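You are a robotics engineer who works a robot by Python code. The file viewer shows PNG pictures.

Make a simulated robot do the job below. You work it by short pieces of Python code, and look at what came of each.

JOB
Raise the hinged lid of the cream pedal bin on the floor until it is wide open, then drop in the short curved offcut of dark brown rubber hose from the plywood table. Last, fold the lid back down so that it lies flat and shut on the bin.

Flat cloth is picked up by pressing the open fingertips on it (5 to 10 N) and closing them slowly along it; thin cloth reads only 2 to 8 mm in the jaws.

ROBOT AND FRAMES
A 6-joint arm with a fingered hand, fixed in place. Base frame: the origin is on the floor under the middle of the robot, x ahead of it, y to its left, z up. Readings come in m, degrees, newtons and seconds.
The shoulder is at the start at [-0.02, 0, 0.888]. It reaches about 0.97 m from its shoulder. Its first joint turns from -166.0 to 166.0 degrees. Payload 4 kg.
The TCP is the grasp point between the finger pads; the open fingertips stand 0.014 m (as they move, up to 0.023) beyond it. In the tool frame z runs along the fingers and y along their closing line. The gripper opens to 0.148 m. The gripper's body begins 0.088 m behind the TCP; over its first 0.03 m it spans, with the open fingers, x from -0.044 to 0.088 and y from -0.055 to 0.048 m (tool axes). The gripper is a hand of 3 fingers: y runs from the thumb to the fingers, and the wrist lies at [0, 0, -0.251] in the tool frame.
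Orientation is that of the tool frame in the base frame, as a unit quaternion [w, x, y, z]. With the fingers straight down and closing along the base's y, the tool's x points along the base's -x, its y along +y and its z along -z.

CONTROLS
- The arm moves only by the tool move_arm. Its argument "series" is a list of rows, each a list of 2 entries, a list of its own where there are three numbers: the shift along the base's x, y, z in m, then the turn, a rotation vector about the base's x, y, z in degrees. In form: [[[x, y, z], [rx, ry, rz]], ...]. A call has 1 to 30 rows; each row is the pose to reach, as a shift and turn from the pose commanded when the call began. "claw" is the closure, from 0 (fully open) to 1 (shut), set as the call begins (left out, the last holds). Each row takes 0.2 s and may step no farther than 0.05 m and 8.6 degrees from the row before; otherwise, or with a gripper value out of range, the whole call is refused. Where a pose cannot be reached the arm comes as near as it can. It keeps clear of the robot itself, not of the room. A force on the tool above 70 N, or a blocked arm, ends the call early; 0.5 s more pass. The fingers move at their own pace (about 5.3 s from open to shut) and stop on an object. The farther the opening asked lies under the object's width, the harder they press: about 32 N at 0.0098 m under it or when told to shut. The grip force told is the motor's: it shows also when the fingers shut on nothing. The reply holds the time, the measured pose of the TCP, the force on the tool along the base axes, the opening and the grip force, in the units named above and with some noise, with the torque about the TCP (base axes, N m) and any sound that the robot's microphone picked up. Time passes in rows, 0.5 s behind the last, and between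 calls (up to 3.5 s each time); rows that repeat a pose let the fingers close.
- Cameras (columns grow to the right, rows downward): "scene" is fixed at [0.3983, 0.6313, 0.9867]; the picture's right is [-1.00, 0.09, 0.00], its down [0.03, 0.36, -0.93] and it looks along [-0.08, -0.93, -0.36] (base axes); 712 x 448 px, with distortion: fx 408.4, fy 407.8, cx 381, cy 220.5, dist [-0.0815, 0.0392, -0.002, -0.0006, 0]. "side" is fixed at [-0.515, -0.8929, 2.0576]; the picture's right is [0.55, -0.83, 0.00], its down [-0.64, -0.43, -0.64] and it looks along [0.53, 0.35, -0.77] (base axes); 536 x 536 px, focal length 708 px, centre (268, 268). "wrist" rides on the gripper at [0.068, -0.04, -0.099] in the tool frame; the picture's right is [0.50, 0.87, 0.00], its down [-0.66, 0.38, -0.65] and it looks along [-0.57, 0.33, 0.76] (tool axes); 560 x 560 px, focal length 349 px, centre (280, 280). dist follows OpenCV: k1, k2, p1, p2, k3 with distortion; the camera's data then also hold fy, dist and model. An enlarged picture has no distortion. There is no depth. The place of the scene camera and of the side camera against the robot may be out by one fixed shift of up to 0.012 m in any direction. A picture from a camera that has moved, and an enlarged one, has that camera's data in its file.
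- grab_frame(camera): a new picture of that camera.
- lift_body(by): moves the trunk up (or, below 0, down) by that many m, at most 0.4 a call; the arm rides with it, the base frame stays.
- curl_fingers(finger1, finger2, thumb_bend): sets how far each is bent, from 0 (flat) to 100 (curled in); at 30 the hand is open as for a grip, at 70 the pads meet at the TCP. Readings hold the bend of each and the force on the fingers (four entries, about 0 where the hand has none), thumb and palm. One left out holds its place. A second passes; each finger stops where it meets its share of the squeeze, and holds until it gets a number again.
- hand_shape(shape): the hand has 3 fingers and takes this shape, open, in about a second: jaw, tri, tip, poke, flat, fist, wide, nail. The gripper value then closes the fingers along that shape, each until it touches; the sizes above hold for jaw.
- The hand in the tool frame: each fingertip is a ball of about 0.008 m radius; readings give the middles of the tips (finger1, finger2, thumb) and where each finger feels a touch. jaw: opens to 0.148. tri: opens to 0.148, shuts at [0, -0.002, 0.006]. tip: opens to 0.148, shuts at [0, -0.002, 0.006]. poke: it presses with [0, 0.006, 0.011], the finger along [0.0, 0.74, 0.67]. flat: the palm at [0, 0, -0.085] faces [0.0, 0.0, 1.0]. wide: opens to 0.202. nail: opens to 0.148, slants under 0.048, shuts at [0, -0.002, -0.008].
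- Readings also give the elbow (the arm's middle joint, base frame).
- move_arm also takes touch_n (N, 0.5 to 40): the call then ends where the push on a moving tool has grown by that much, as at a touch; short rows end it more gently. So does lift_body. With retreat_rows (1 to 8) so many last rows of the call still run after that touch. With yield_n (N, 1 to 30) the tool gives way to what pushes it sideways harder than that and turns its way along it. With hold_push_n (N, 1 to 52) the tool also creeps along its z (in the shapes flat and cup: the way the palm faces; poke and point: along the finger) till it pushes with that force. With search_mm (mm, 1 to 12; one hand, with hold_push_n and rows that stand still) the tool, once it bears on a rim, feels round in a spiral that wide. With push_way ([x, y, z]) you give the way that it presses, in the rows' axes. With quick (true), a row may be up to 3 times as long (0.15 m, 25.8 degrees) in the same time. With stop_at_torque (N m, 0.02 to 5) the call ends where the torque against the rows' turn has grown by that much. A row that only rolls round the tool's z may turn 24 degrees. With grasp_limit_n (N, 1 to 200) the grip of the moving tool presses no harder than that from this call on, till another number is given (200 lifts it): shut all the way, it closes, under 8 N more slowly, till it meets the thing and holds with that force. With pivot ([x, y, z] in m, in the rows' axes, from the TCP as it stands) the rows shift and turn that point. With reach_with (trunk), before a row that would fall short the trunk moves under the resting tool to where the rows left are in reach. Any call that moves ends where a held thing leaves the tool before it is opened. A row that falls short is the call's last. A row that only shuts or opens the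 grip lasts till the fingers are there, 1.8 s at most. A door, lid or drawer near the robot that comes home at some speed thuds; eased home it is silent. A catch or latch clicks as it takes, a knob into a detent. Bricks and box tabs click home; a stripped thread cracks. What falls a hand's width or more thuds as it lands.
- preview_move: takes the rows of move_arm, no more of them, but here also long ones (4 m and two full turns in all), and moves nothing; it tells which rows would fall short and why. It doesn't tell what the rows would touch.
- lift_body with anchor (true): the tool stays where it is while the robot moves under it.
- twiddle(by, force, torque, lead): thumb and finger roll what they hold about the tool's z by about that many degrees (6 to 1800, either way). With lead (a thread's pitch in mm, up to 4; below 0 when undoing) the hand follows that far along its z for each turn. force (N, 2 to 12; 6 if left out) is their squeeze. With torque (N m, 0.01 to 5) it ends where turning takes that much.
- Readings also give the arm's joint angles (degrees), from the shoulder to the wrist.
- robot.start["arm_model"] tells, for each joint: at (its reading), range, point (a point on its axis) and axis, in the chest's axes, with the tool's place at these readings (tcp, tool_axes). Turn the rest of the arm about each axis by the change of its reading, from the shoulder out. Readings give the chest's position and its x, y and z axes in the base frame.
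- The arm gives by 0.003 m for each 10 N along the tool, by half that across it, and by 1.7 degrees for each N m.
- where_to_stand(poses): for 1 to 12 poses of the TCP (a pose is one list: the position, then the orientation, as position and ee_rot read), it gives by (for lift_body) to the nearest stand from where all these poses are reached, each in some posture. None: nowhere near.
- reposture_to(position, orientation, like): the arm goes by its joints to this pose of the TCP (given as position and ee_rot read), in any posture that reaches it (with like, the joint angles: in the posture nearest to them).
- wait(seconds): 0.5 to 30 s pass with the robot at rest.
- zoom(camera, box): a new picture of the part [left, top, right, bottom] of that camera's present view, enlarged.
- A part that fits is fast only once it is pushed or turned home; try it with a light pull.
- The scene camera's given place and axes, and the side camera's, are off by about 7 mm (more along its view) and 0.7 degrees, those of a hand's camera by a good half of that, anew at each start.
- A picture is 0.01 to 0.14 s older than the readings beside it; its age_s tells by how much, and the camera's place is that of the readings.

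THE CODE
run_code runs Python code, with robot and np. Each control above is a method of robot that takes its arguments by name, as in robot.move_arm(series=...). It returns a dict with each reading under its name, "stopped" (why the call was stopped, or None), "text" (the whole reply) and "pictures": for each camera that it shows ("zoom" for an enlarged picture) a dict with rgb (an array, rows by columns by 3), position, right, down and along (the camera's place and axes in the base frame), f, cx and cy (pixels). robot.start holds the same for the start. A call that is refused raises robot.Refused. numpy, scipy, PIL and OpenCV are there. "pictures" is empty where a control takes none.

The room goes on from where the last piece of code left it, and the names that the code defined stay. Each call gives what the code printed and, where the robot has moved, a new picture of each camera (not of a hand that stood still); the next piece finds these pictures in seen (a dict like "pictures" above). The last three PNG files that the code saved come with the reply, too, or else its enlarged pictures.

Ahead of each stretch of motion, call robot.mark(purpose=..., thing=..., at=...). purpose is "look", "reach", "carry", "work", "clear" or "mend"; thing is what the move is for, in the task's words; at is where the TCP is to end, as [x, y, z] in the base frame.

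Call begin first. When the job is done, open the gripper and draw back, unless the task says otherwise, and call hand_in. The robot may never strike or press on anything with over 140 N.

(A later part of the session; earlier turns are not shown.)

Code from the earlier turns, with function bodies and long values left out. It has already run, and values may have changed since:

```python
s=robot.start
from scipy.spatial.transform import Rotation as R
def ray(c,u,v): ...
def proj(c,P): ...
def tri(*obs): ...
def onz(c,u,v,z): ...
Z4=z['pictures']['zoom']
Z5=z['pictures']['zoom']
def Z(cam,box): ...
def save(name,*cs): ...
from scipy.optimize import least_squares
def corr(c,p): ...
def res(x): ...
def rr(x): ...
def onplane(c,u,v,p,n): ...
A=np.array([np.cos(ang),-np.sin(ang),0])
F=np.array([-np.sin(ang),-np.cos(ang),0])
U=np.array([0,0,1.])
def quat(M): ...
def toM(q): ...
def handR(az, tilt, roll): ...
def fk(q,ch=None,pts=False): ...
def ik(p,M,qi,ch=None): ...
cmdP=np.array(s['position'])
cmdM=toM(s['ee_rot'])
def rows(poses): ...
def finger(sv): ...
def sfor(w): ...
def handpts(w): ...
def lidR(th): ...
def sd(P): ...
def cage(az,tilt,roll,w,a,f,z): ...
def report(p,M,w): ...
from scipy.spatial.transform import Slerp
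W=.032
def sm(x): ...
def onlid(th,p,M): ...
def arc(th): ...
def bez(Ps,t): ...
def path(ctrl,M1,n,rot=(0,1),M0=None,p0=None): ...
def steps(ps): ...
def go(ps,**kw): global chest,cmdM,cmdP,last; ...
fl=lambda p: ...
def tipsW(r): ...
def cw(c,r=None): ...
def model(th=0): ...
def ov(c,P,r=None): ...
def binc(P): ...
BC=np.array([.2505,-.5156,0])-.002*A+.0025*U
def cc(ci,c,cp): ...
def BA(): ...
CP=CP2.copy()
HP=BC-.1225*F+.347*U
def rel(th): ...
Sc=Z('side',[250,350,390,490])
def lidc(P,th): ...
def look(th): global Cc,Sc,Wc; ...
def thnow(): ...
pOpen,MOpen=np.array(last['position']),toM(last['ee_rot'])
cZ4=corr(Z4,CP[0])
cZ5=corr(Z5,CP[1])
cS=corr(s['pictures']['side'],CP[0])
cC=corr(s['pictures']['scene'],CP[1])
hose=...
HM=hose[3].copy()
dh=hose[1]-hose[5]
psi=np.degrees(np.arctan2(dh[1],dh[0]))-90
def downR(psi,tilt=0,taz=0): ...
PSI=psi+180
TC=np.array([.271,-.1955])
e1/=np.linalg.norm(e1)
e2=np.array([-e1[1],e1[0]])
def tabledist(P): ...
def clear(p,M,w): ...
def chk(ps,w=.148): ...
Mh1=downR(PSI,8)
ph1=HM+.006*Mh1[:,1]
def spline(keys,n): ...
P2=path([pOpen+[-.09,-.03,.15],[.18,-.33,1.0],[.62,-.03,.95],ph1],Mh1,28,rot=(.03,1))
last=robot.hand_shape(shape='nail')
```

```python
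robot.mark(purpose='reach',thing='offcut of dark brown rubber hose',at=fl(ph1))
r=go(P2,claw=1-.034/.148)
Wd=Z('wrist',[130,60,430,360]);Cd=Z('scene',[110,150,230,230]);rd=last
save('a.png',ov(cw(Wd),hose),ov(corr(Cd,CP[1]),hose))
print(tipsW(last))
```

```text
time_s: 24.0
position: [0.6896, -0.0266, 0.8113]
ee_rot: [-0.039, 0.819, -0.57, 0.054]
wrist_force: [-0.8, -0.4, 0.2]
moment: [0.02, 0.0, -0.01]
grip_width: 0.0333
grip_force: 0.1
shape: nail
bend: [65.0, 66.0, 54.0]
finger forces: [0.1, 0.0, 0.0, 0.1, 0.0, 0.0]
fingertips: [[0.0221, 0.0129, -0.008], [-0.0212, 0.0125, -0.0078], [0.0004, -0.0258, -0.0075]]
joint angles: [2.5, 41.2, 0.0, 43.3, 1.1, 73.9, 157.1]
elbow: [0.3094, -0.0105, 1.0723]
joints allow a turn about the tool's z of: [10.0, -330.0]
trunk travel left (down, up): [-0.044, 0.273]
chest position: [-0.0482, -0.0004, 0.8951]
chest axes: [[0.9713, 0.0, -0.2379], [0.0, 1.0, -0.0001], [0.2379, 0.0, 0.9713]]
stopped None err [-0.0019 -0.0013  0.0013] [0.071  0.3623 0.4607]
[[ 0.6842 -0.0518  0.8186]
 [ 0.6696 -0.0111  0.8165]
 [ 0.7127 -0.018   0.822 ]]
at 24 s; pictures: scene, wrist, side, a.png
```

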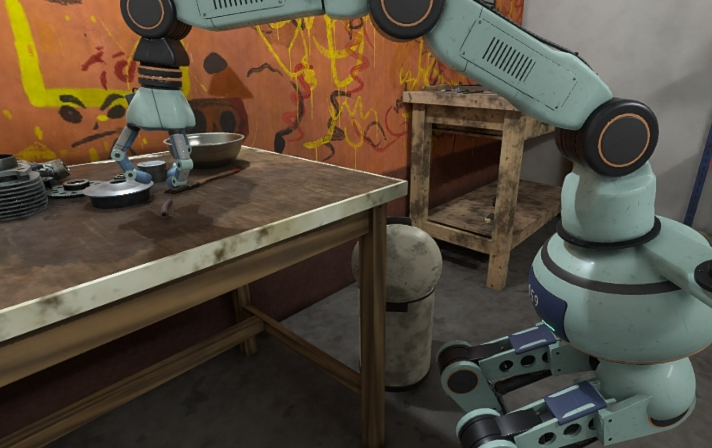

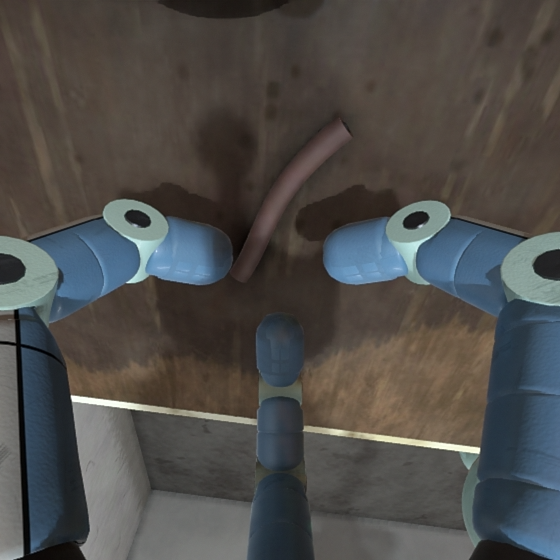

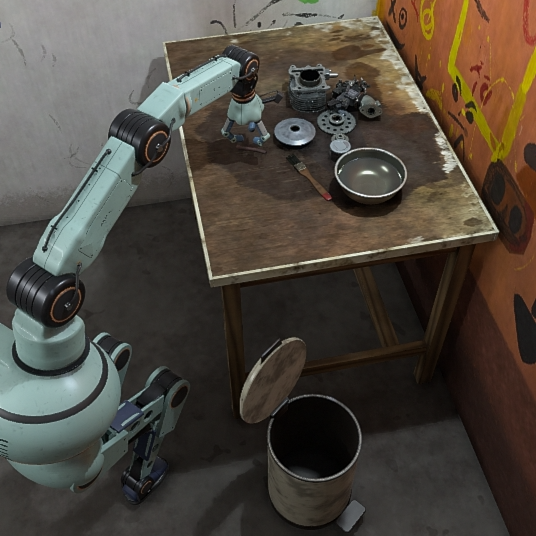

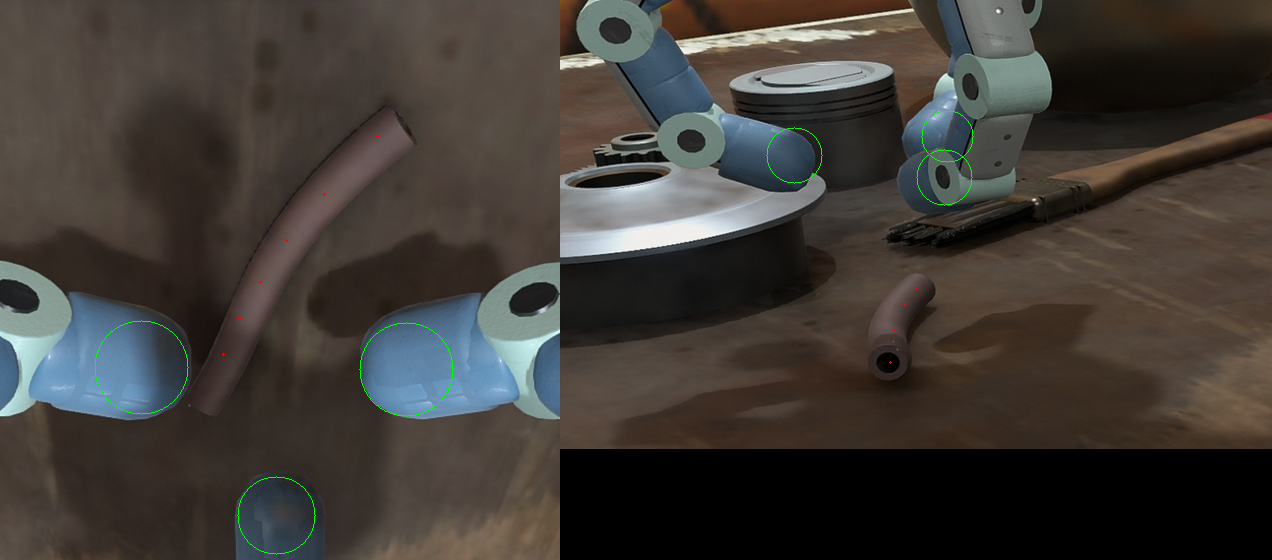

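```python
Mg=downR(PSI,4);pg=HM+.0055*Mg[:,1];pg[2]=.765
robot.mark(purpose='reach',thing='offcut of dark brown rubber hose',at=fl(pg-[0,0,.004]))
ps=path([pg],Mg,7);print(robot.preview_move(series=rows(ps))['text'])
r=go(ps)
r=go([(pg,Mg)]*4,hold_push_n=3)
Wd=Z('wrist',[130,100,430,400]);Cd=Z('scene',[110,160,230,240])
save('a.png',ov(cw(Wd),hose),ov(corr(Cd,CP[1]),hose))
print(tipsW(last))
```

```text
every row is in reach
fingertips at the last pose, as now bent (base frame): [[0.686, -0.05, 0.774], [0.672, -0.01, 0.773], [0.714, -0.016, 0.776]]
time_s: 25.7
position: [0.6909, -0.0252, 0.7654]
ee_rot: [-0.021, 0.82, -0.571, 0.028]
wrist_force: [0.0, 0.0, -0.4]
moment: [0.01, -0.01, 0.01]
grip_width: 0.0333
grip_force: 0.0
shape: nail
bend: [65.0, 66.0, 54.0]
finger forces: [0.1, 0.0, 0.0, 0.0, 0.1, 0.0]
fingertips: [[0.0221, 0.0129, -0.008], [-0.0212, 0.0125, -0.0078], [0.0004, -0.0258, -0.0075]]
joint angles: [2.2, 47.6, 0.0, 38.1, 0.7, 76.6, 157.5]
elbow: [0.3263, -0.0127, 1.0331]
joints allow a turn about the tool's z of: [10.0, -330.0]
trunk travel left (down, up): [-0.044, 0.273]
chest position: [-0.048, -0.0004, 0.8951]
chest axes: [[0.9712, 0.0, -0.2382], [0.0, 1.0, 0.0], [0.2382, 0.0, 0.9712]]
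stopped None err [-0.001  -0.      0.0004] [ 0.1114 -0.0102  0.4309]
time_s: 26.7
position: [0.6923, -0.0235, 0.7613]
ee_rot: [-0.021, 0.82, -0.571, 0.028]
wrist_force: [0.1, -0.4, 2.5]
mean force: [0.19, 0.29, -0.02]
moment: [0.02, 0.03, 0.04]
grip_width: 0.0333
grip_force: 0.1
shape: nail
bend: [65.0, 66.0, 54.0]
finger forces: [1.2, 1.4, 0.0, 0.0, 0.0, 0.0]
fingertips: [[0.0221, 0.0129, -0.008], [-0.0207, 0.0121, -0.0093], [0.0004, -0.0258, -0.0075]]
touch: [[0.0156, 0.0139, -0.0001], [-0.0185, 0.0135, -0.0013], -]
joint angles: [2.2, 47.6, 0.0, 38.8, 0.7, 75.8, 157.5]
elbow: [0.3263, -0.0127, 1.0331]
joints allow a turn about the tool's z of: [10.0, -330.0]
trunk travel left (down, up): [-0.044, 0.273]
chest position: [-0.0482, -0.0004, 0.8951]
chest axes: [[0.9713, 0.0, -0.2379], [0.0, 1.0, 0.0], [0.2379, 0.0, 0.9713]]
stopped None err [ 0.0004  0.0017 -0.0037] [ 0.1114 -0.0102  0.4309]
[[ 0.6873 -0.0487  0.7689]
 [ 0.6732 -0.0083  0.7693]
 [ 0.7161 -0.0149  0.7705]]
at 27 s; pictures: scene, wrist, side, a.png
```

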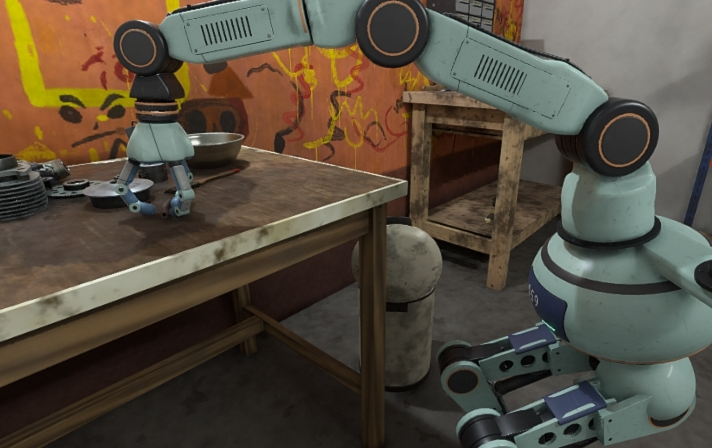

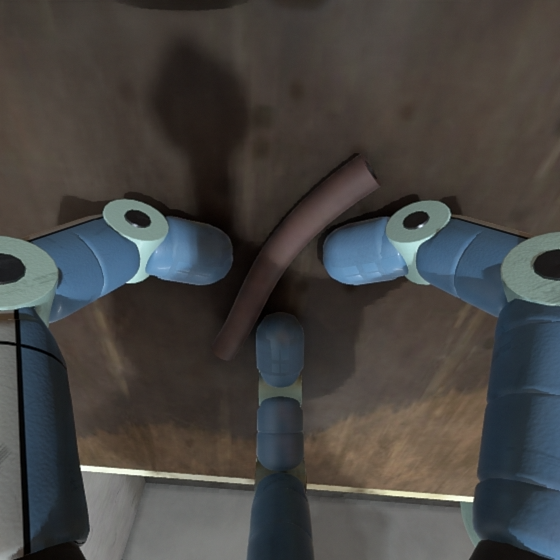

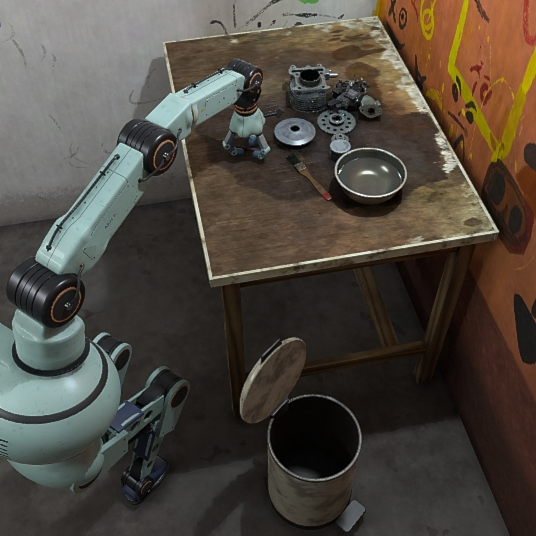

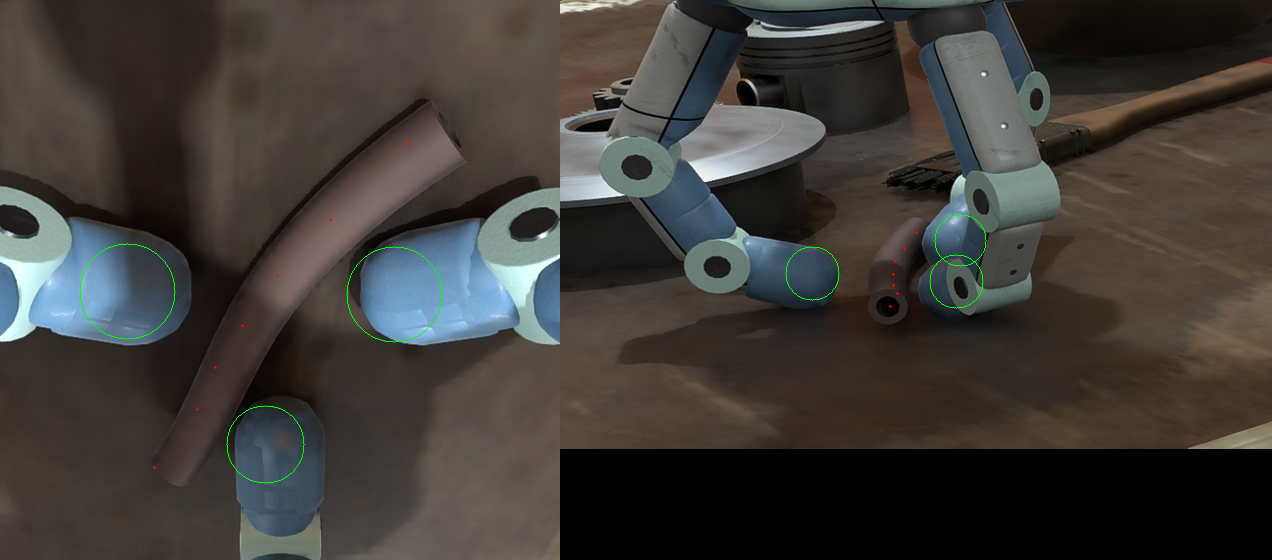

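```python
cmdP=pg+Mg[:,2]*.0045
r=go([(cmdP,Mg)]*7,hold_push_n=3,claw=1,grasp_limit_n=5)
Wd=Z('wrist',[130,100,430,400]);Cd=Z('scene',[110,160,230,240])
save('a.png',Wd,Cd)
print(tipsW(last))
```

```text
time_s: 29.7
position: [0.6913, -0.0244, 0.7593]
ee_rot: [-0.021, 0.82, -0.571, 0.028]
wrist_force: [0.0, -0.3, 2.3]
mean force: [0.84, -0.31, 2.6]
moment: [0.0, -0.01, -0.01]
grip_width: 0.0076
grip_force: 4.6
shape: nail
bend: [75.0, 75.0, 59.0]
finger forces: [6.3, 0.0, 0.0, 0.0, 6.6, 0.1]
fingertips: [[0.005, 0.004, -0.0076], [-0.0065, 0.0041, -0.0094], [0.0004, -0.0164, -0.0073]]
touch: [[0.0026, 0.0014, -0.0061], -, [0.0001, -0.0104, -0.0054]]
joint angles: [2.2, 47.8, 0.0, 38.5, 0.8, 75.8, 157.5]
elbow: [0.3279, -0.0114, 1.0336]
joints allow a turn about the tool's z of: [10.0, -330.0]
trunk travel left (down, up): [-0.044, 0.273]
chest position: [-0.0483, -0.0004, 0.8951]
chest axes: [[0.9713, 0.0, -0.2379], [0.0, 1.0, 0.0], [0.2379, 0.0, 0.9713]]
stopped None err [-0.001   0.0008 -0.0012] [ 0.1114 -0.0102  0.4309]
[[ 0.6888 -0.0305  0.7667]
 [ 0.6846 -0.0197  0.7683]
 [ 0.7063 -0.0191  0.7677]]
at 30 s; pictures: scene, wrist, side, a.png
```

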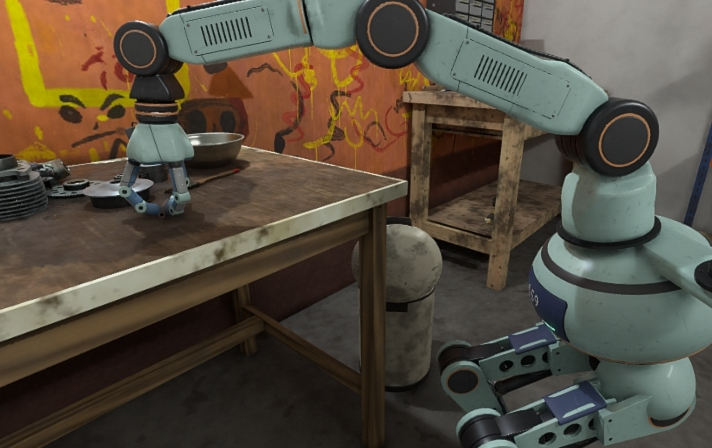

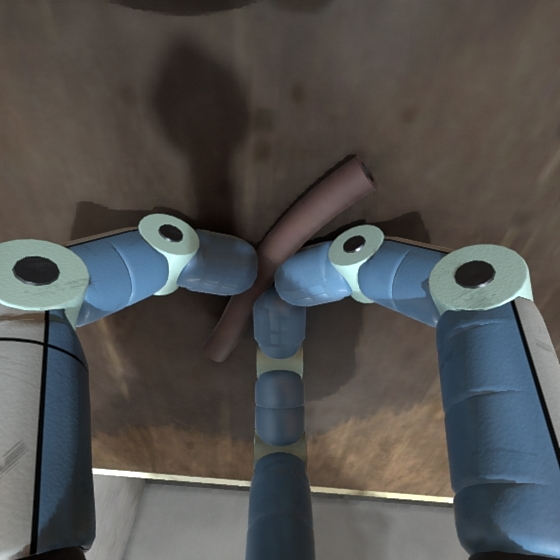

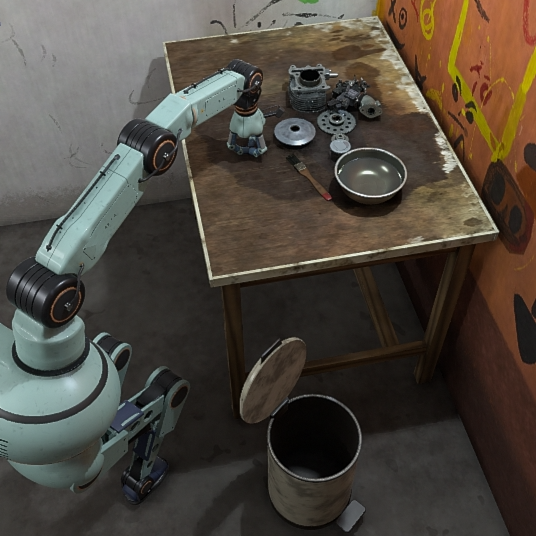

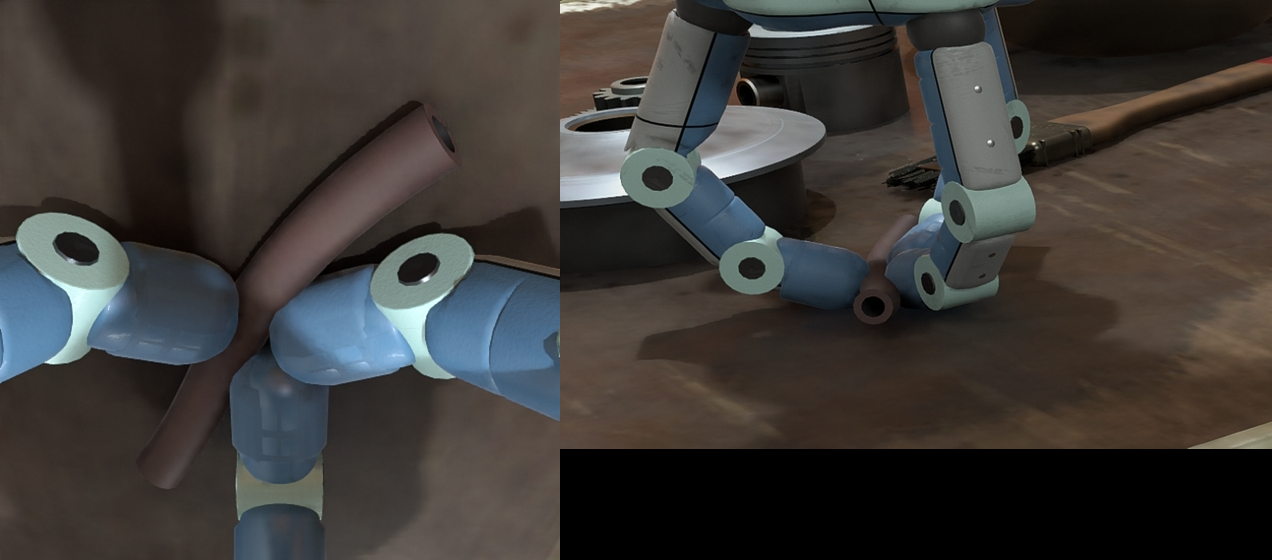

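```python
cmdP=np.array(last['position'])-[0,0,.0007];cmdM=Mg
pdrop=BC+.012*F+.335*U
robot.mark(purpose='carry',thing='offcut of dark brown rubber hose',at=fl(pdrop))
ps=[(cmdP+U*.008*i,downR(PSI,4+.6*i)) for i in range(1,7)]
r=go(ps)
Wd=Z('wrist',[130,100,430,400]);Cd=Z('scene',[110,140,230,220])
save('a.png',Wd,Cd)
```

```text
time_s: 31.3
position: [0.6914, -0.0247, 0.808]
ee_rot: [-0.038, 0.819, -0.571, 0.051]
wrist_force: [-0.6, -0.4, 0.5]
moment: [-0.02, -0.01, 0.01]
grip_width: 0.0071
grip_force: 5.2
shape: nail
bend: [75.0, 75.0, 59.0]
finger forces: [0.0, 0.0, 0.0, 0.1, 5.5, 0.1]
fingertips: [[0.005, 0.004, -0.0076], [-0.0065, 0.0041, -0.0094], [0.0004, -0.0164, -0.0073]]
touch: [-, -, [0.0, -0.0116, -0.0048]]
joint angles: [2.4, 42.2, 0.0, 41.9, 1.2, 74.8, 157.2]
elbow: [0.3127, -0.0124, 1.0674]
joints allow a turn about the tool's z of: [10.0, -330.0]
trunk travel left (down, up): [-0.044, 0.273]
chest position: [-0.0483, -0.0005, 0.8951]
chest axes: [[0.9713, 0.0, -0.2378], [0.0, 1.0, 0.0001], [0.2378, -0.0001, 0.9713]]
stopped None err [ 0.0001 -0.0003  0.0014] [0.1822 0.313  0.3736]
at 31 s; pictures: scene, wrist, side, a.png
```

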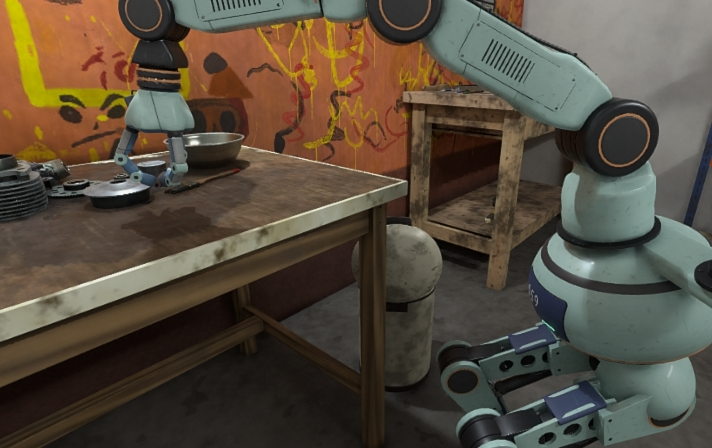

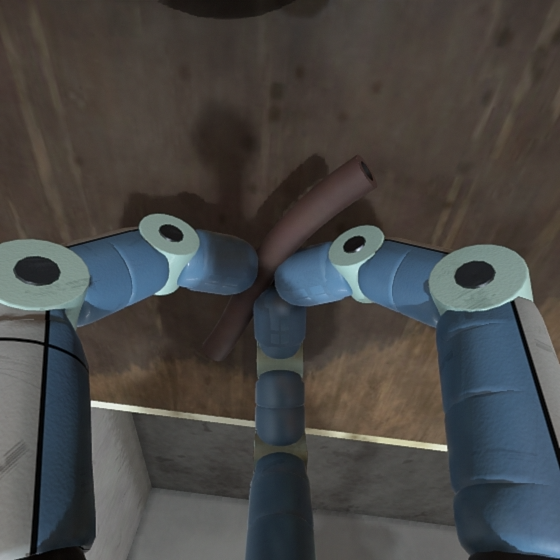

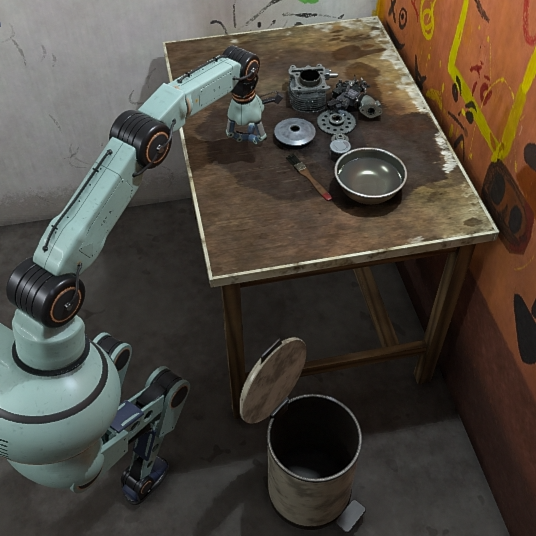

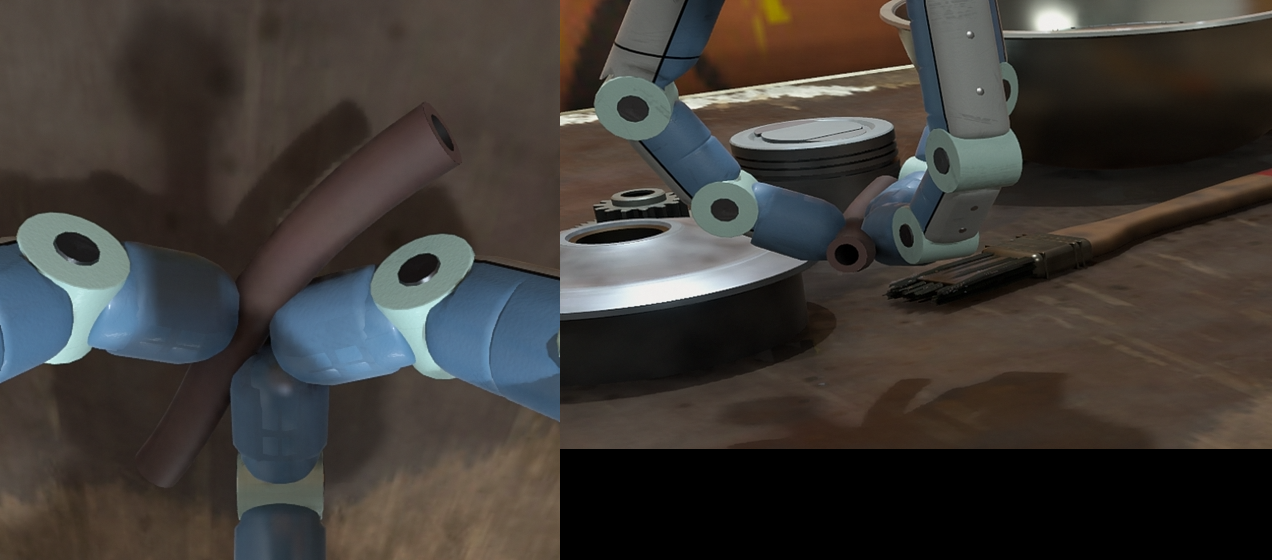

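```python
cSc=corr(Sc,CP[0])
rim=np.array([onz(cSc,u,v,.346) for u,v in((160,405),(474,412),(310,265),(205,306),(428,310),(205,505),(430,512))])
o=least_squares(lambda x:np.hypot(*(rim[:,:2]-x[:2]).T)-x[2],[.25,-.51,.12]);print(o.x,o.fun,BC)
def liddist(P,th=95):
    Q=HP+(P-HP)@lidR(th)-BC;r=np.hypot(Q@A,Q@F)
    qq=np.c_[r-.123,np.abs(Q[:,2]-.368)-.024];d=np.linalg.norm(np.maximum(qq,0),axis=1)+np.minimum(qq.max(1),0)
    return np.minimum(d,sd(Q+BC)[1])
def chk(ps,w=.148):
    print(steps(ps));q=np.array(last['joint angles'])
    for i,(p,M) in enumerate(ps):
        wi=w(i) if callable(w) else w
        q,e=ik(p,M,q);J=fk(q,pts=True)[2]
        h=np.r_[handpts(wi).reshape(-1,4),[[0,0,-.11,.055],[0,0,-.16,.045],[0,0,-.251,.07],[.068,-.04,-.099,.02]]]
        fa=np.linspace(J[3],J[5],8)
        print(p,q.round(0),round(e,3),'table',round(clear(p,M,wi),3),round((tabledist(fa)-.07).min(),3),'lid',round((liddist(p+h[:,:3]@M.T)-h[:,3]).min(),3),round((liddist(fa)-.07).min(),3))
    print(robot.preview_move(series=rows(ps))['text'])
pdrop=np.array([o.x[0],o.x[1],.325])+.002*F;Mdrop=downR(190,0)
P3=path([[.55,-.06,.95],[.22,-.42,1.0],pdrop+[-.01,-.04,.42],pdrop],Mdrop,30)
chk(P3,.1)
```

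```text
[ 0.2495 -0.5133  0.122 ] [ 0.0008  0.0001 -0.0002 -0.0007  0.0005 -0.0001 -0.0004] [ 0.2485 -0.5153  0.0025]
(np.float64(0.05164794302900166), np.float64(0.5700209411747876))
[ 0.6828 -0.0269  0.8149] [  2.  39.   0.  46.   1.  73. 158.] 0.0 table 0.027 0.232 lid 0.468 0.515
[ 0.6702 -0.0317  0.826 ] [  3.  36.   0.  50.   1.  72. 157.] 0.0 table 0.038 0.244 lid 0.463 0.527
[ 0.6537 -0.0395  0.8389] [  4.  32.   0.  56.   1.  71. 157.] 0.0 table 0.051 0.257 lid 0.456 0.538
[ 0.6336 -0.0509  0.8526] [  5.  28.   0.  61.   2.  70. 155.] 0.0 table 0.065 0.27 lid 0.445 0.548
[ 0.6103 -0.0661  0.8662] [  7.  24.   0.  66.   3.  69. 154.] 0.0 table 0.079 0.284 lid 0.432 0.554
[ 0.5842 -0.0852  0.879 ] [ 10.  20.   0.  72.   3.  69. 151.] 0.0 table 0.092 0.297 lid 0.417 0.556
[ 0.5559 -0.1081  0.8903] [ 13.  16.   0.  77.   5.  68. 148.] 0.0 table 0.103 0.308 lid 0.399 0.553
[ 0.5257 -0.1345  0.8994] [ 17.  12.   0.  82.   6.  68. 144.] 0.0 table 0.113 0.318 lid 0.377 0.544
[ 0.4942 -0.1642  0.9058] [ 22.   9.   0.  86.   8.  67. 139.] 0.0 table 0.119 0.324 lid 0.352 0.53
[ 0.4619 -0.1969  0.9086] [ 27.   6.   0.  89.   9.  67. 133.] 0.0 table 0.122 0.327 lid 0.327 0.515
[ 0.4294 -0.2321  0.9073] [ 33.   5.   0.  92.  11.  67. 127.] 0.0 table 0.121 0.326 lid 0.302 0.498
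[ 0.3974 -0.2692  0.9008] [ 40.   5.   0.  94.  13.  66. 120.] 0.0 table 0.115 0.32 lid 0.278 0.479
[ 0.3667 -0.3074  0.8884] [ 46.   7.   0.  96.  14.  65. 114.] 0.0 table 0.104 0.308 lid 0.255 0.458
[ 0.3383 -0.3455  0.8692] [ 51.   9.   0.  97.  15.  63. 108.] 0.0 table 0.091 0.295 lid 0.234 0.434
[ 0.3131 -0.3821  0.8428] [ 56.  13.   0.  97.  16.  61. 102.] 0.0 table 0.081 0.281 lid 0.204 0.407
[ 0.2921 -0.4156  0.8096] [59. 18.  0. 96. 17. 58. 98.] 0.0 table 0.09 0.265 lid 0.17 0.376
[ 0.2756 -0.4445  0.7706] [61. 23.  0. 95. 18. 54. 95.] 0.0 table 0.111 0.247 lid 0.136 0.342
[ 0.2637 -0.4682  0.7276] [63. 29.  0. 94. 19. 51. 92.] 0.0 table 0.135 0.229 lid 0.107 0.305
[ 0.2556 -0.4866  0.6824] [63. 35.  0. 92. 20. 47. 91.] 0.0 table 0.154 0.212 lid 0.088 0.268
[ 0.2505 -0.5001  0.6368] [63. 41.  0. 90. 21. 44. 90.] 0.0 table 0.167 0.198 lid 0.086 0.232
[ 0.2476 -0.5096  0.5918] [63. 46.  0. 88. 21. 41. 89.] 0.0 table 0.179 0.184 lid 0.085 0.197
[ 0.2463 -0.5158  0.5485] [62. 52.  0. 85. 22. 38. 89.] 0.0 table 0.181 0.171 lid 0.087 0.166
[ 0.2459 -0.5194  0.5075] [61. 57.  0. 82. 23. 36. 89.] 0.0 table 0.18 0.158 lid 0.087 0.138
[ 0.2461 -0.5211  0.4693] [61. 62.  0. 79. 23. 34. 90.] 0.0 table 0.18 0.146 lid 0.085 0.116
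[ 0.2467 -0.5213  0.4346] [60. 67.  0. 75. 23. 33. 90.] 0.0 table 0.18 0.135 lid 0.082 0.095
[ 0.2473 -0.5206  0.4036] [59. 71.  0. 72. 23. 32. 91.] 0.0 table 0.178 0.126 lid 0.078 0.077
[ 0.248  -0.5193  0.3768] [58. 75.  0. 68. 23. 32. 92.] 0.0 table 0.178 0.116 lid 0.074 0.062
[ 0.2485 -0.5178  0.3545] [58. 78.  0. 65. 23. 31. 93.] 0.0 table 0.18 0.109 lid 0.071 0.047
[ 0.2489 -0.5164  0.3371] [57. 80.  0. 63. 23. 31. 94.] 0.0 table 0.183 0.103 lid 0.069 0.037
[ 0.2492 -0.5153  0.325 ] [57. 82.  0. 61. 23. 31. 94.] 0.0 table 0.186 0.099 lid 0.068 0.031
every row is in reach
fingertips at the last pose, as now bent (base frame): [[0.247, -0.522, 0.333], [0.244, -0.51, 0.334], [0.265, -0.512, 0.333]]
at 31 s; pictures: scene, wrist, side
```

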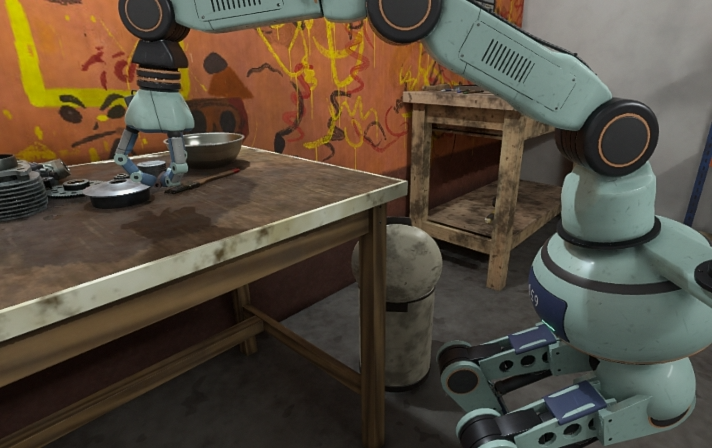

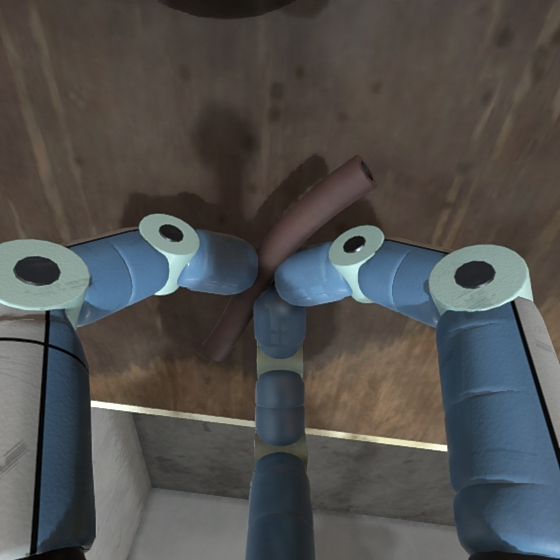

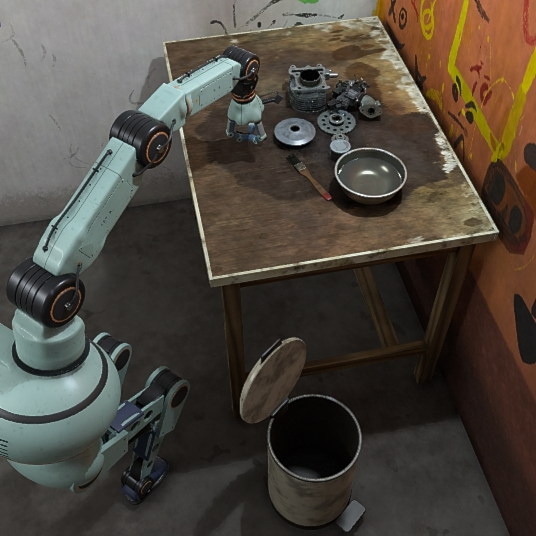

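```python
def prof_u(n,k=4):
    v=np.array([min(1,(i+.7)/k,(n-i-.3)/k) for i in range(n)]);return np.cumsum(v)/v.sum()
def path(ctrl,M1,n,rot=(0,1),M0=None,p0=None,k=4):
    M0=cmdM if M0 is None else M0;p0=cmdP if p0 is None else p0
    sl=Slerp([0,1],R.from_matrix([M0,M1]));ts=np.linspace(0,1,300);B=np.array([bez([p0]+list(ctrl),t) for t in ts])
    L=np.r_[0,np.cumsum(np.linalg.norm(np.diff(B,axis=0),axis=1))+1e-9*ts[1:]];out=[]
    for u in prof_u(n,k):
        t=np.interp(u*L[-1],L,ts)
        out.append((bez([p0]+list(ctrl),t),sl(float(np.clip((u-rot[0])/(rot[1]-rot[0]),0,1))).as_matrix()))
    return out
Mdrop=downR(190,10,50);pdrop=np.array([.2495,-.515,.335])
P3=path([[.55,-.06,.95],[.22,-.42,1.0],pdrop+[-.02,-.05,.40],pdrop],Mdrop,30,k=5)
print(steps(P3));assert steps(P3)[0]<.049
q,e=ik(pdrop,Mdrop,[57,82,0,61,23,31,94]);J=fk(q,pts=True)[2];d=(liddist(np.linspace(J[3],J[5],12))-.07).min();print(q,d);assert d>.05
t=robot.preview_move(series=rows(P3))['text'];assert t.startswith('every'),t
robot.mark(purpose='carry',thing='offcut of dark brown rubber hose',at=fl(pdrop))
r=go(P3)
```

```text
(np.float64(0.04419612418786904), np.float64(0.5091893146125498))
[60.7649 84.2032  0.     55.7451 33.0509 41.8459 83.0323] 0.05526771894712312
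time_s: 37.6
position: [0.2499, -0.5154, 0.3358]
ee_rot: [-0.086, 0.766, -0.637, -0.002]
wrist_force: [-0.1, -0.3, -0.7]
moment: [0.01, -0.01, 0.01]
grip_width: 0.007
grip_force: 5.2
shape: nail
bend: [75.0, 75.0, 59.0]
finger forces: [0.1, 0.1, 0.0, 0.0, 5.2, 0.1]
fingertips: [[0.005, 0.004, -0.0076], [-0.0065, 0.0041, -0.0094], [0.0004, -0.0164, -0.0073]]
touch: [-, -, [0.0, -0.0114, -0.005]]
joint angles: [60.7, 84.5, 0.0, 54.7, 32.5, 42.6, 83.3]
elbow: [0.1615, -0.3305, 0.8436]
joints allow a turn about the tool's z of: [90.0, -250.0]
trunk travel left (down, up): [-0.044, 0.273]
chest position: [-0.0481, -0.0004, 0.8951]
chest axes: [[0.9713, 0.0, -0.2381], [0.0, 1.0, 0.0], [0.2381, 0.0, 0.9713]]
stopped None err [ 0.0004 -0.0004  0.0008] [0.017  0.2263 0.5229]
at 38 s; pictures: scene, wrist, side
```

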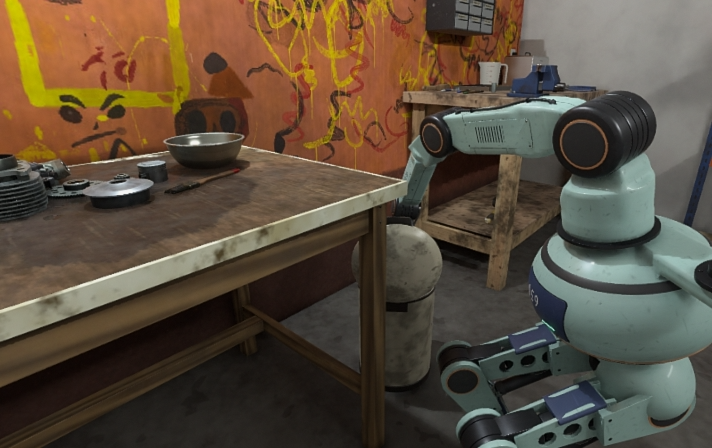

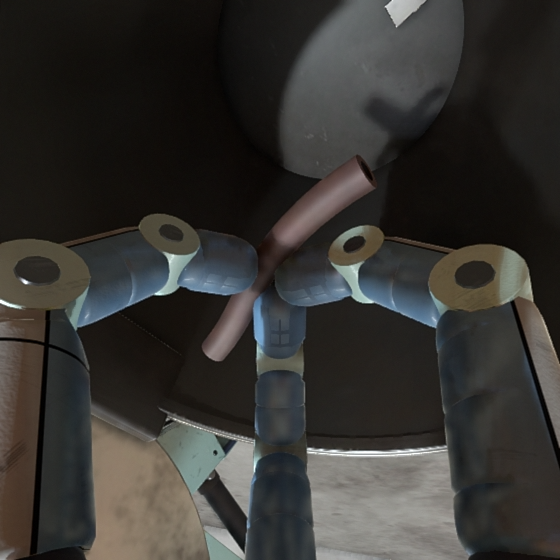

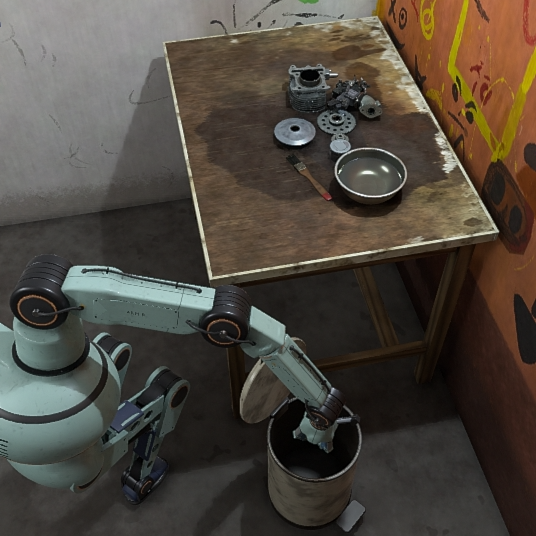

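```python
robot.mark(purpose='clear',thing='offcut of dark brown rubber hose',at=fl(pdrop))
last=robot.hand_shape(shape='jaw');print(last['text'])
We=Z('wrist',[200,0,480,280]);save('a.png',We)
```

```text
time_s: 38.5
position: [0.2499, -0.5155, 0.3362]
ee_rot: [-0.086, 0.766, -0.637, -0.002]
wrist_force: [0.0, -0.2, 0.1]
moment: [-0.01, 0.01, -0.04]
grip_width: 0.1398
grip_force: 0.0
shape: jaw
bend: [32.0, 32.0, 32.0]
finger forces: [0.0, 0.0, 0.2, 0.1, 0.0, 0.1]
fingertips: [[0.0683, 0.039, 0.0071], [-0.0675, 0.039, 0.0064], [-0.0003, -0.0798, 0.0068]]
joint angles: [60.7, 84.4, 0.0, 54.9, 32.6, 42.5, 83.3]
elbow: [0.1569, -0.3277, 0.8424]
trunk travel left (down, up): [-0.044, 0.273]
chest position: [-0.0481, -0.0004, 0.8951]
chest axes: [[0.9713, 0.0, -0.238], [0.0, 1.0, 0.0], [0.238, 0.0, 0.9713]]
heard: thud
at 39 s; pictures: scene, wrist, side, a.png
```

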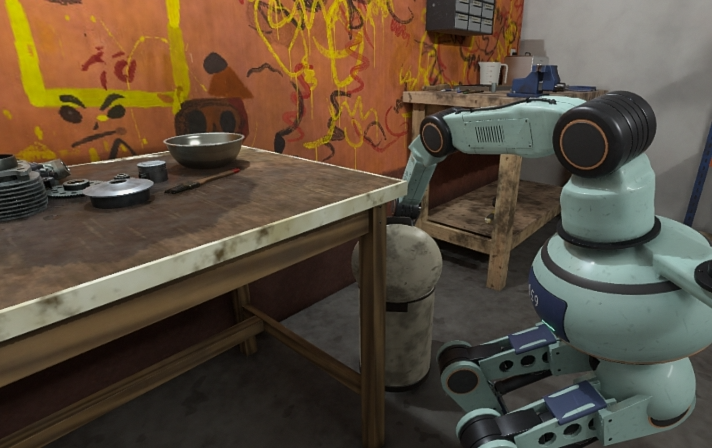

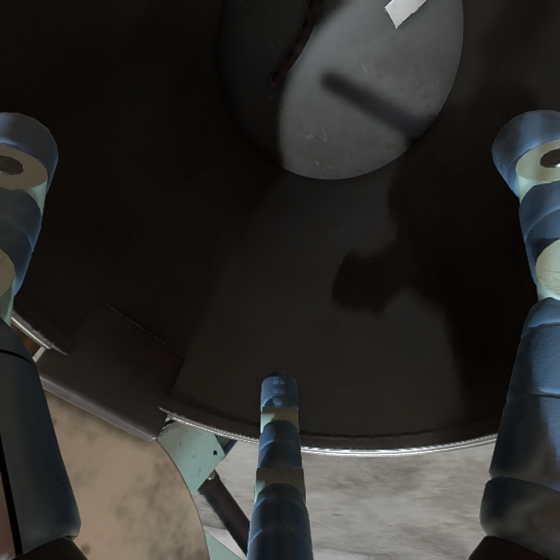

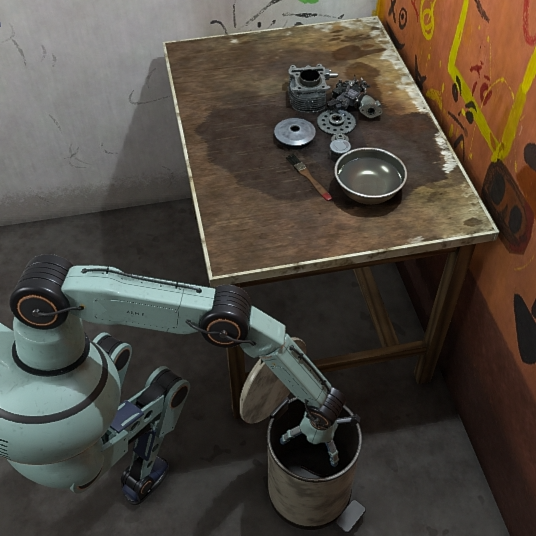

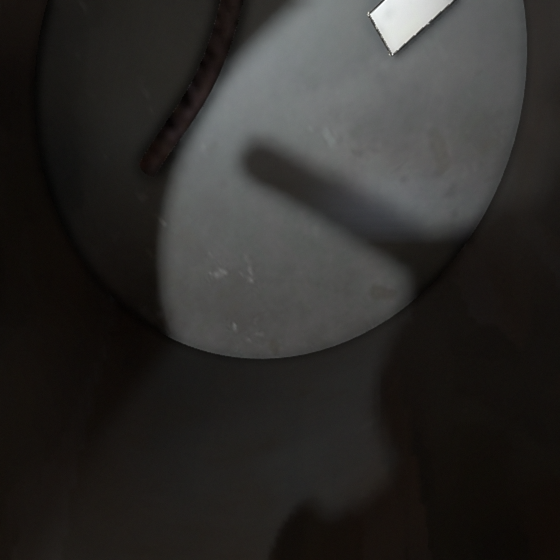

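```python
pc,Mc=arc(93);r95=lidR(95)@F
dback=-.62*A+.78*r95
pcpre=pc+.05*dback
P4=path([pdrop+[-.01,-.02,.17],pcpre+[-.03,-.17,.0],pcpre+.06*dback+[0,-.01,0],pcpre],Mc,21,rot=(.08,.85))
chk(P4+path([pc],Mc,5,p0=pcpre,M0=Mc,k=2),lambda i:max(W,.148-.027*.2*(i+1)))
```

```text
(np.float64(0.025447805155289018), np.float64(3.9092859788364893))
[ 0.2492 -0.5155  0.3394] [61. 84.  0. 56. 33. 42. 83.] 0.0 table 0.225 0.124 lid 0.06 0.058
[ 0.2485 -0.5167  0.3501] [61. 82.  0. 58. 33. 42. 83.] 0.0 table 0.223 0.129 lid 0.062 0.066
[ 0.247  -0.5184  0.3672] [62. 79.  0. 61. 33. 42. 82.] 0.0 table 0.222 0.135 lid 0.064 0.077
[ 0.2446 -0.5201  0.3905] [63. 76.  0. 66. 38. 41. 75.] 0.0 table 0.231 0.151 lid 0.069 0.093
[ 0.2413 -0.5213  0.4157] [65. 72.  0. 71. 45. 41. 67.] 0.0 table 0.243 0.169 lid 0.075 0.112
[ 0.2376 -0.5214  0.4409] [67. 69.  0. 76. 51. 41. 59.] 0.0 table 0.253 0.186 lid 0.08 0.128
[ 0.2334 -0.5204  0.466 ] [70. 66.  0. 80. 56. 43. 51.] 0.0 table 0.246 0.203 lid 0.083 0.144
[ 0.2288 -0.5179  0.4909] [72. 63.  0. 84. 61. 45. 45.] 0.0 table 0.238 0.219 lid 0.085 0.161
[ 0.2239 -0.5138  0.5155] [74. 60.  0. 88. 65. 47. 38.] 0.0 table 0.23 0.234 lid 0.086 0.175
[ 0.2188 -0.5078  0.5397] [76. 57.  0. 92. 69. 50. 33.] 0.0 table 0.222 0.247 lid 0.084 0.188
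[ 0.2137 -0.4998  0.5633] [78. 55.  0. 95. 72. 53. 28.] 0.0 table 0.215 0.259 lid 0.08 0.202
[ 0.2086 -0.4893  0.5859] [80. 53.  0. 99. 75. 56. 23.] 0.0 table 0.209 0.269 lid 0.074 0.214
[ 0.2039 -0.4764  0.6073] [ 82.  51.   0. 103.  77.  60.  18.] 0.0 table 0.201 0.277 lid 0.066 0.225
[ 0.1998 -0.4608  0.6269] [ 83.  49.   0. 107.  79.  63.  13.] 0.0 table 0.193 0.283 lid 0.057 0.234
[ 0.1966 -0.4424  0.6443] [ 85.  47.   0. 111.  81.  67.   9.] 0.0 table 0.185 0.286 lid 0.051 0.24
[ 0.1948 -0.4215  0.6585] [ 86.  46.   0. 116.  82.  70.   4.] 0.0 table 0.174 0.286 lid 0.046 0.244
[ 0.1953 -0.3982  0.6686] [ 87.  44.   0. 120.  84.  72.  -0.] 0.0 table 0.159 0.28 lid 0.04 0.244
[ 0.1993 -0.3753  0.6717] [ 86.  42.   0. 125.  85.  72.  -3.] 0.0 table 0.142 0.269 lid 0.039 0.24
[ 0.2063 -0.3607  0.6669] [ 85.  42.   0. 127.  87.  71.  -5.] 0.0 table 0.129 0.256 lid 0.036 0.23
[ 0.2128 -0.356   0.6598] [ 83.  43.   0. 128.  89.  71.  -7.] 0.0 table 0.122 0.248 lid 0.029 0.221
[ 0.2155 -0.3555  0.6564] [ 83.  43.   0. 128.  89.  71.  -7.] 0.0 table 0.122 0.245 lid 0.025 0.216
[ 0.2186 -0.3563  0.6524] [ 82.  44.   0. 127.  90.  71.  -7.] 0.0 table 0.121 0.242 lid 0.021 0.211
[ 0.2262 -0.3581  0.6427] [ 81.  45.   0. 126.  91.  71.  -8.] 0.0 table 0.117 0.234 lid 0.012 0.2
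[ 0.2351 -0.3603  0.6312] [ 79.  47.   0. 125.  93.  70.  -8.] 0.0 table 0.114 0.225 lid 0.009 0.186
[ 0.2427 -0.3621  0.6215] [ 78.  48.   0. 124.  95.  70.  -8.] 0.0 table 0.111 0.218 lid 0.004 0.174
[ 0.2458 -0.3629  0.6175] [ 77.  49.   0. 124.  95.  70.  -8.] 0.0 table 0.109 0.215 lid -0.001 0.169
every row is in reach
fingertips at the last pose, as now bent (base frame): [[0.247, -0.441, 0.597], [0.214, -0.308, 0.565], [0.292, -0.336, 0.681]]
at 39 s; pictures: scene, wrist, side
```

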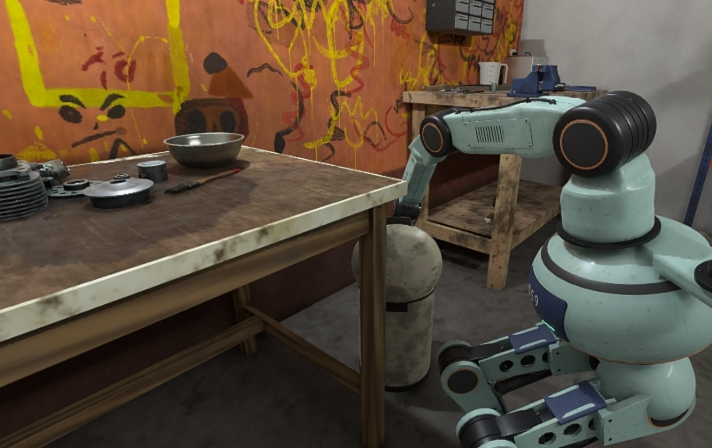

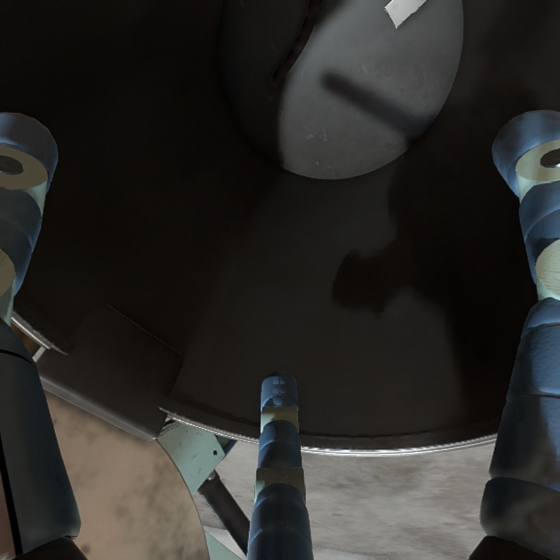

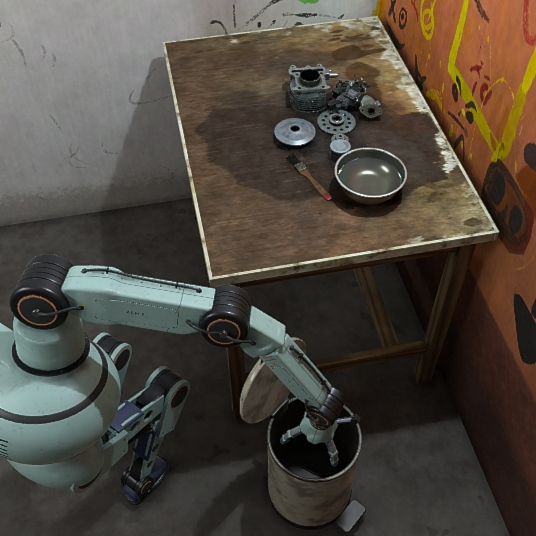

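```python
def retime(ps,us):
    ps=[(cmdP,cmdM)]+ps;P=np.array([p for p,_ in ps]);L=np.r_[0,np.cumsum(np.linalg.norm(np.diff(P,axis=0),axis=1))];L/=L[-1]
    sl=Slerp(L,R.from_matrix([M for _,M in ps]))
    return [(np.array([np.interp(u,L,P[:,k]) for k in range(3)]),sl(min(u,1.)).as_matrix()) for u in us]
dense=path([pdrop+[-.01,-.02,.17],pcpre+[-.03,-.17,.0],pcpre+.06*dback+[0,-.01,0],pcpre],Mc,80,rot=(.08,.85),k=1)+path([pc],Mc,10,p0=pcpre,M0=Mc,k=1)
v=np.interp(np.arange(27),[0,3,12,18,24,26],[.2,1,1,.45,.3,.1]);P4=retime(dense,np.cumsum(v)/v.sum());print(steps(P4))
for i,(p,M) in enumerate(P4[:-3]):
    h=handpts(max(W,.148-.027*.2*(i+1))).reshape(-1,4);d=(liddist(p+h[:,:3]@M.T)-h[:,3]).min();assert d>.003,(i,d)
robot.mark(purpose='reach',thing='lid of the cream pedal bin',at=fl(pc))
r=go(P4,claw=1-W/.148,grasp_limit_n=200)
look(95)
```

```text
(np.float64(0.027438141015632793), np.float64(4.215254515597126))
time_s: 44.4
position: [0.2472, -0.361, 0.6172]
ee_rot: [-0.307, 0.724, -0.499, 0.365]
wrist_force: [-0.6, -0.9, 0.3]
moment: [-0.02, -0.01, -0.02]
grip_width: 0.0319
grip_force: 0.2
shape: jaw
bend: [62.0, 61.0, 62.0]
finger forces: [0.0, 0.0, 0.1, 0.1, 0.0, 0.0]
fingertips: [[0.0203, 0.0119, 0.0059], [-0.021, 0.0116, 0.0064], [-0.0002, -0.0242, 0.0066]]
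joint angles: [77.0, 48.4, 0.0, 123.5, 95.2, 69.7, -8.2]
elbow: [0.102, -0.2978, 1.0839]
joints allow a turn about the tool's z of: [180.0, -160.0]
trunk travel left (down, up): [-0.044, 0.273]
chest position: [-0.048, -0.0004, 0.8951]
chest axes: [[0.9712, 0.0, -0.2381], [0.0, 1.0, 0.0001], [0.2381, -0.0001, 0.9712]]
stopped None err [ 0.0014  0.0019 -0.0003] [0.0665 0.3276 0.2791]
at 44 s; pictures: scene, wrist, side, a.png
```

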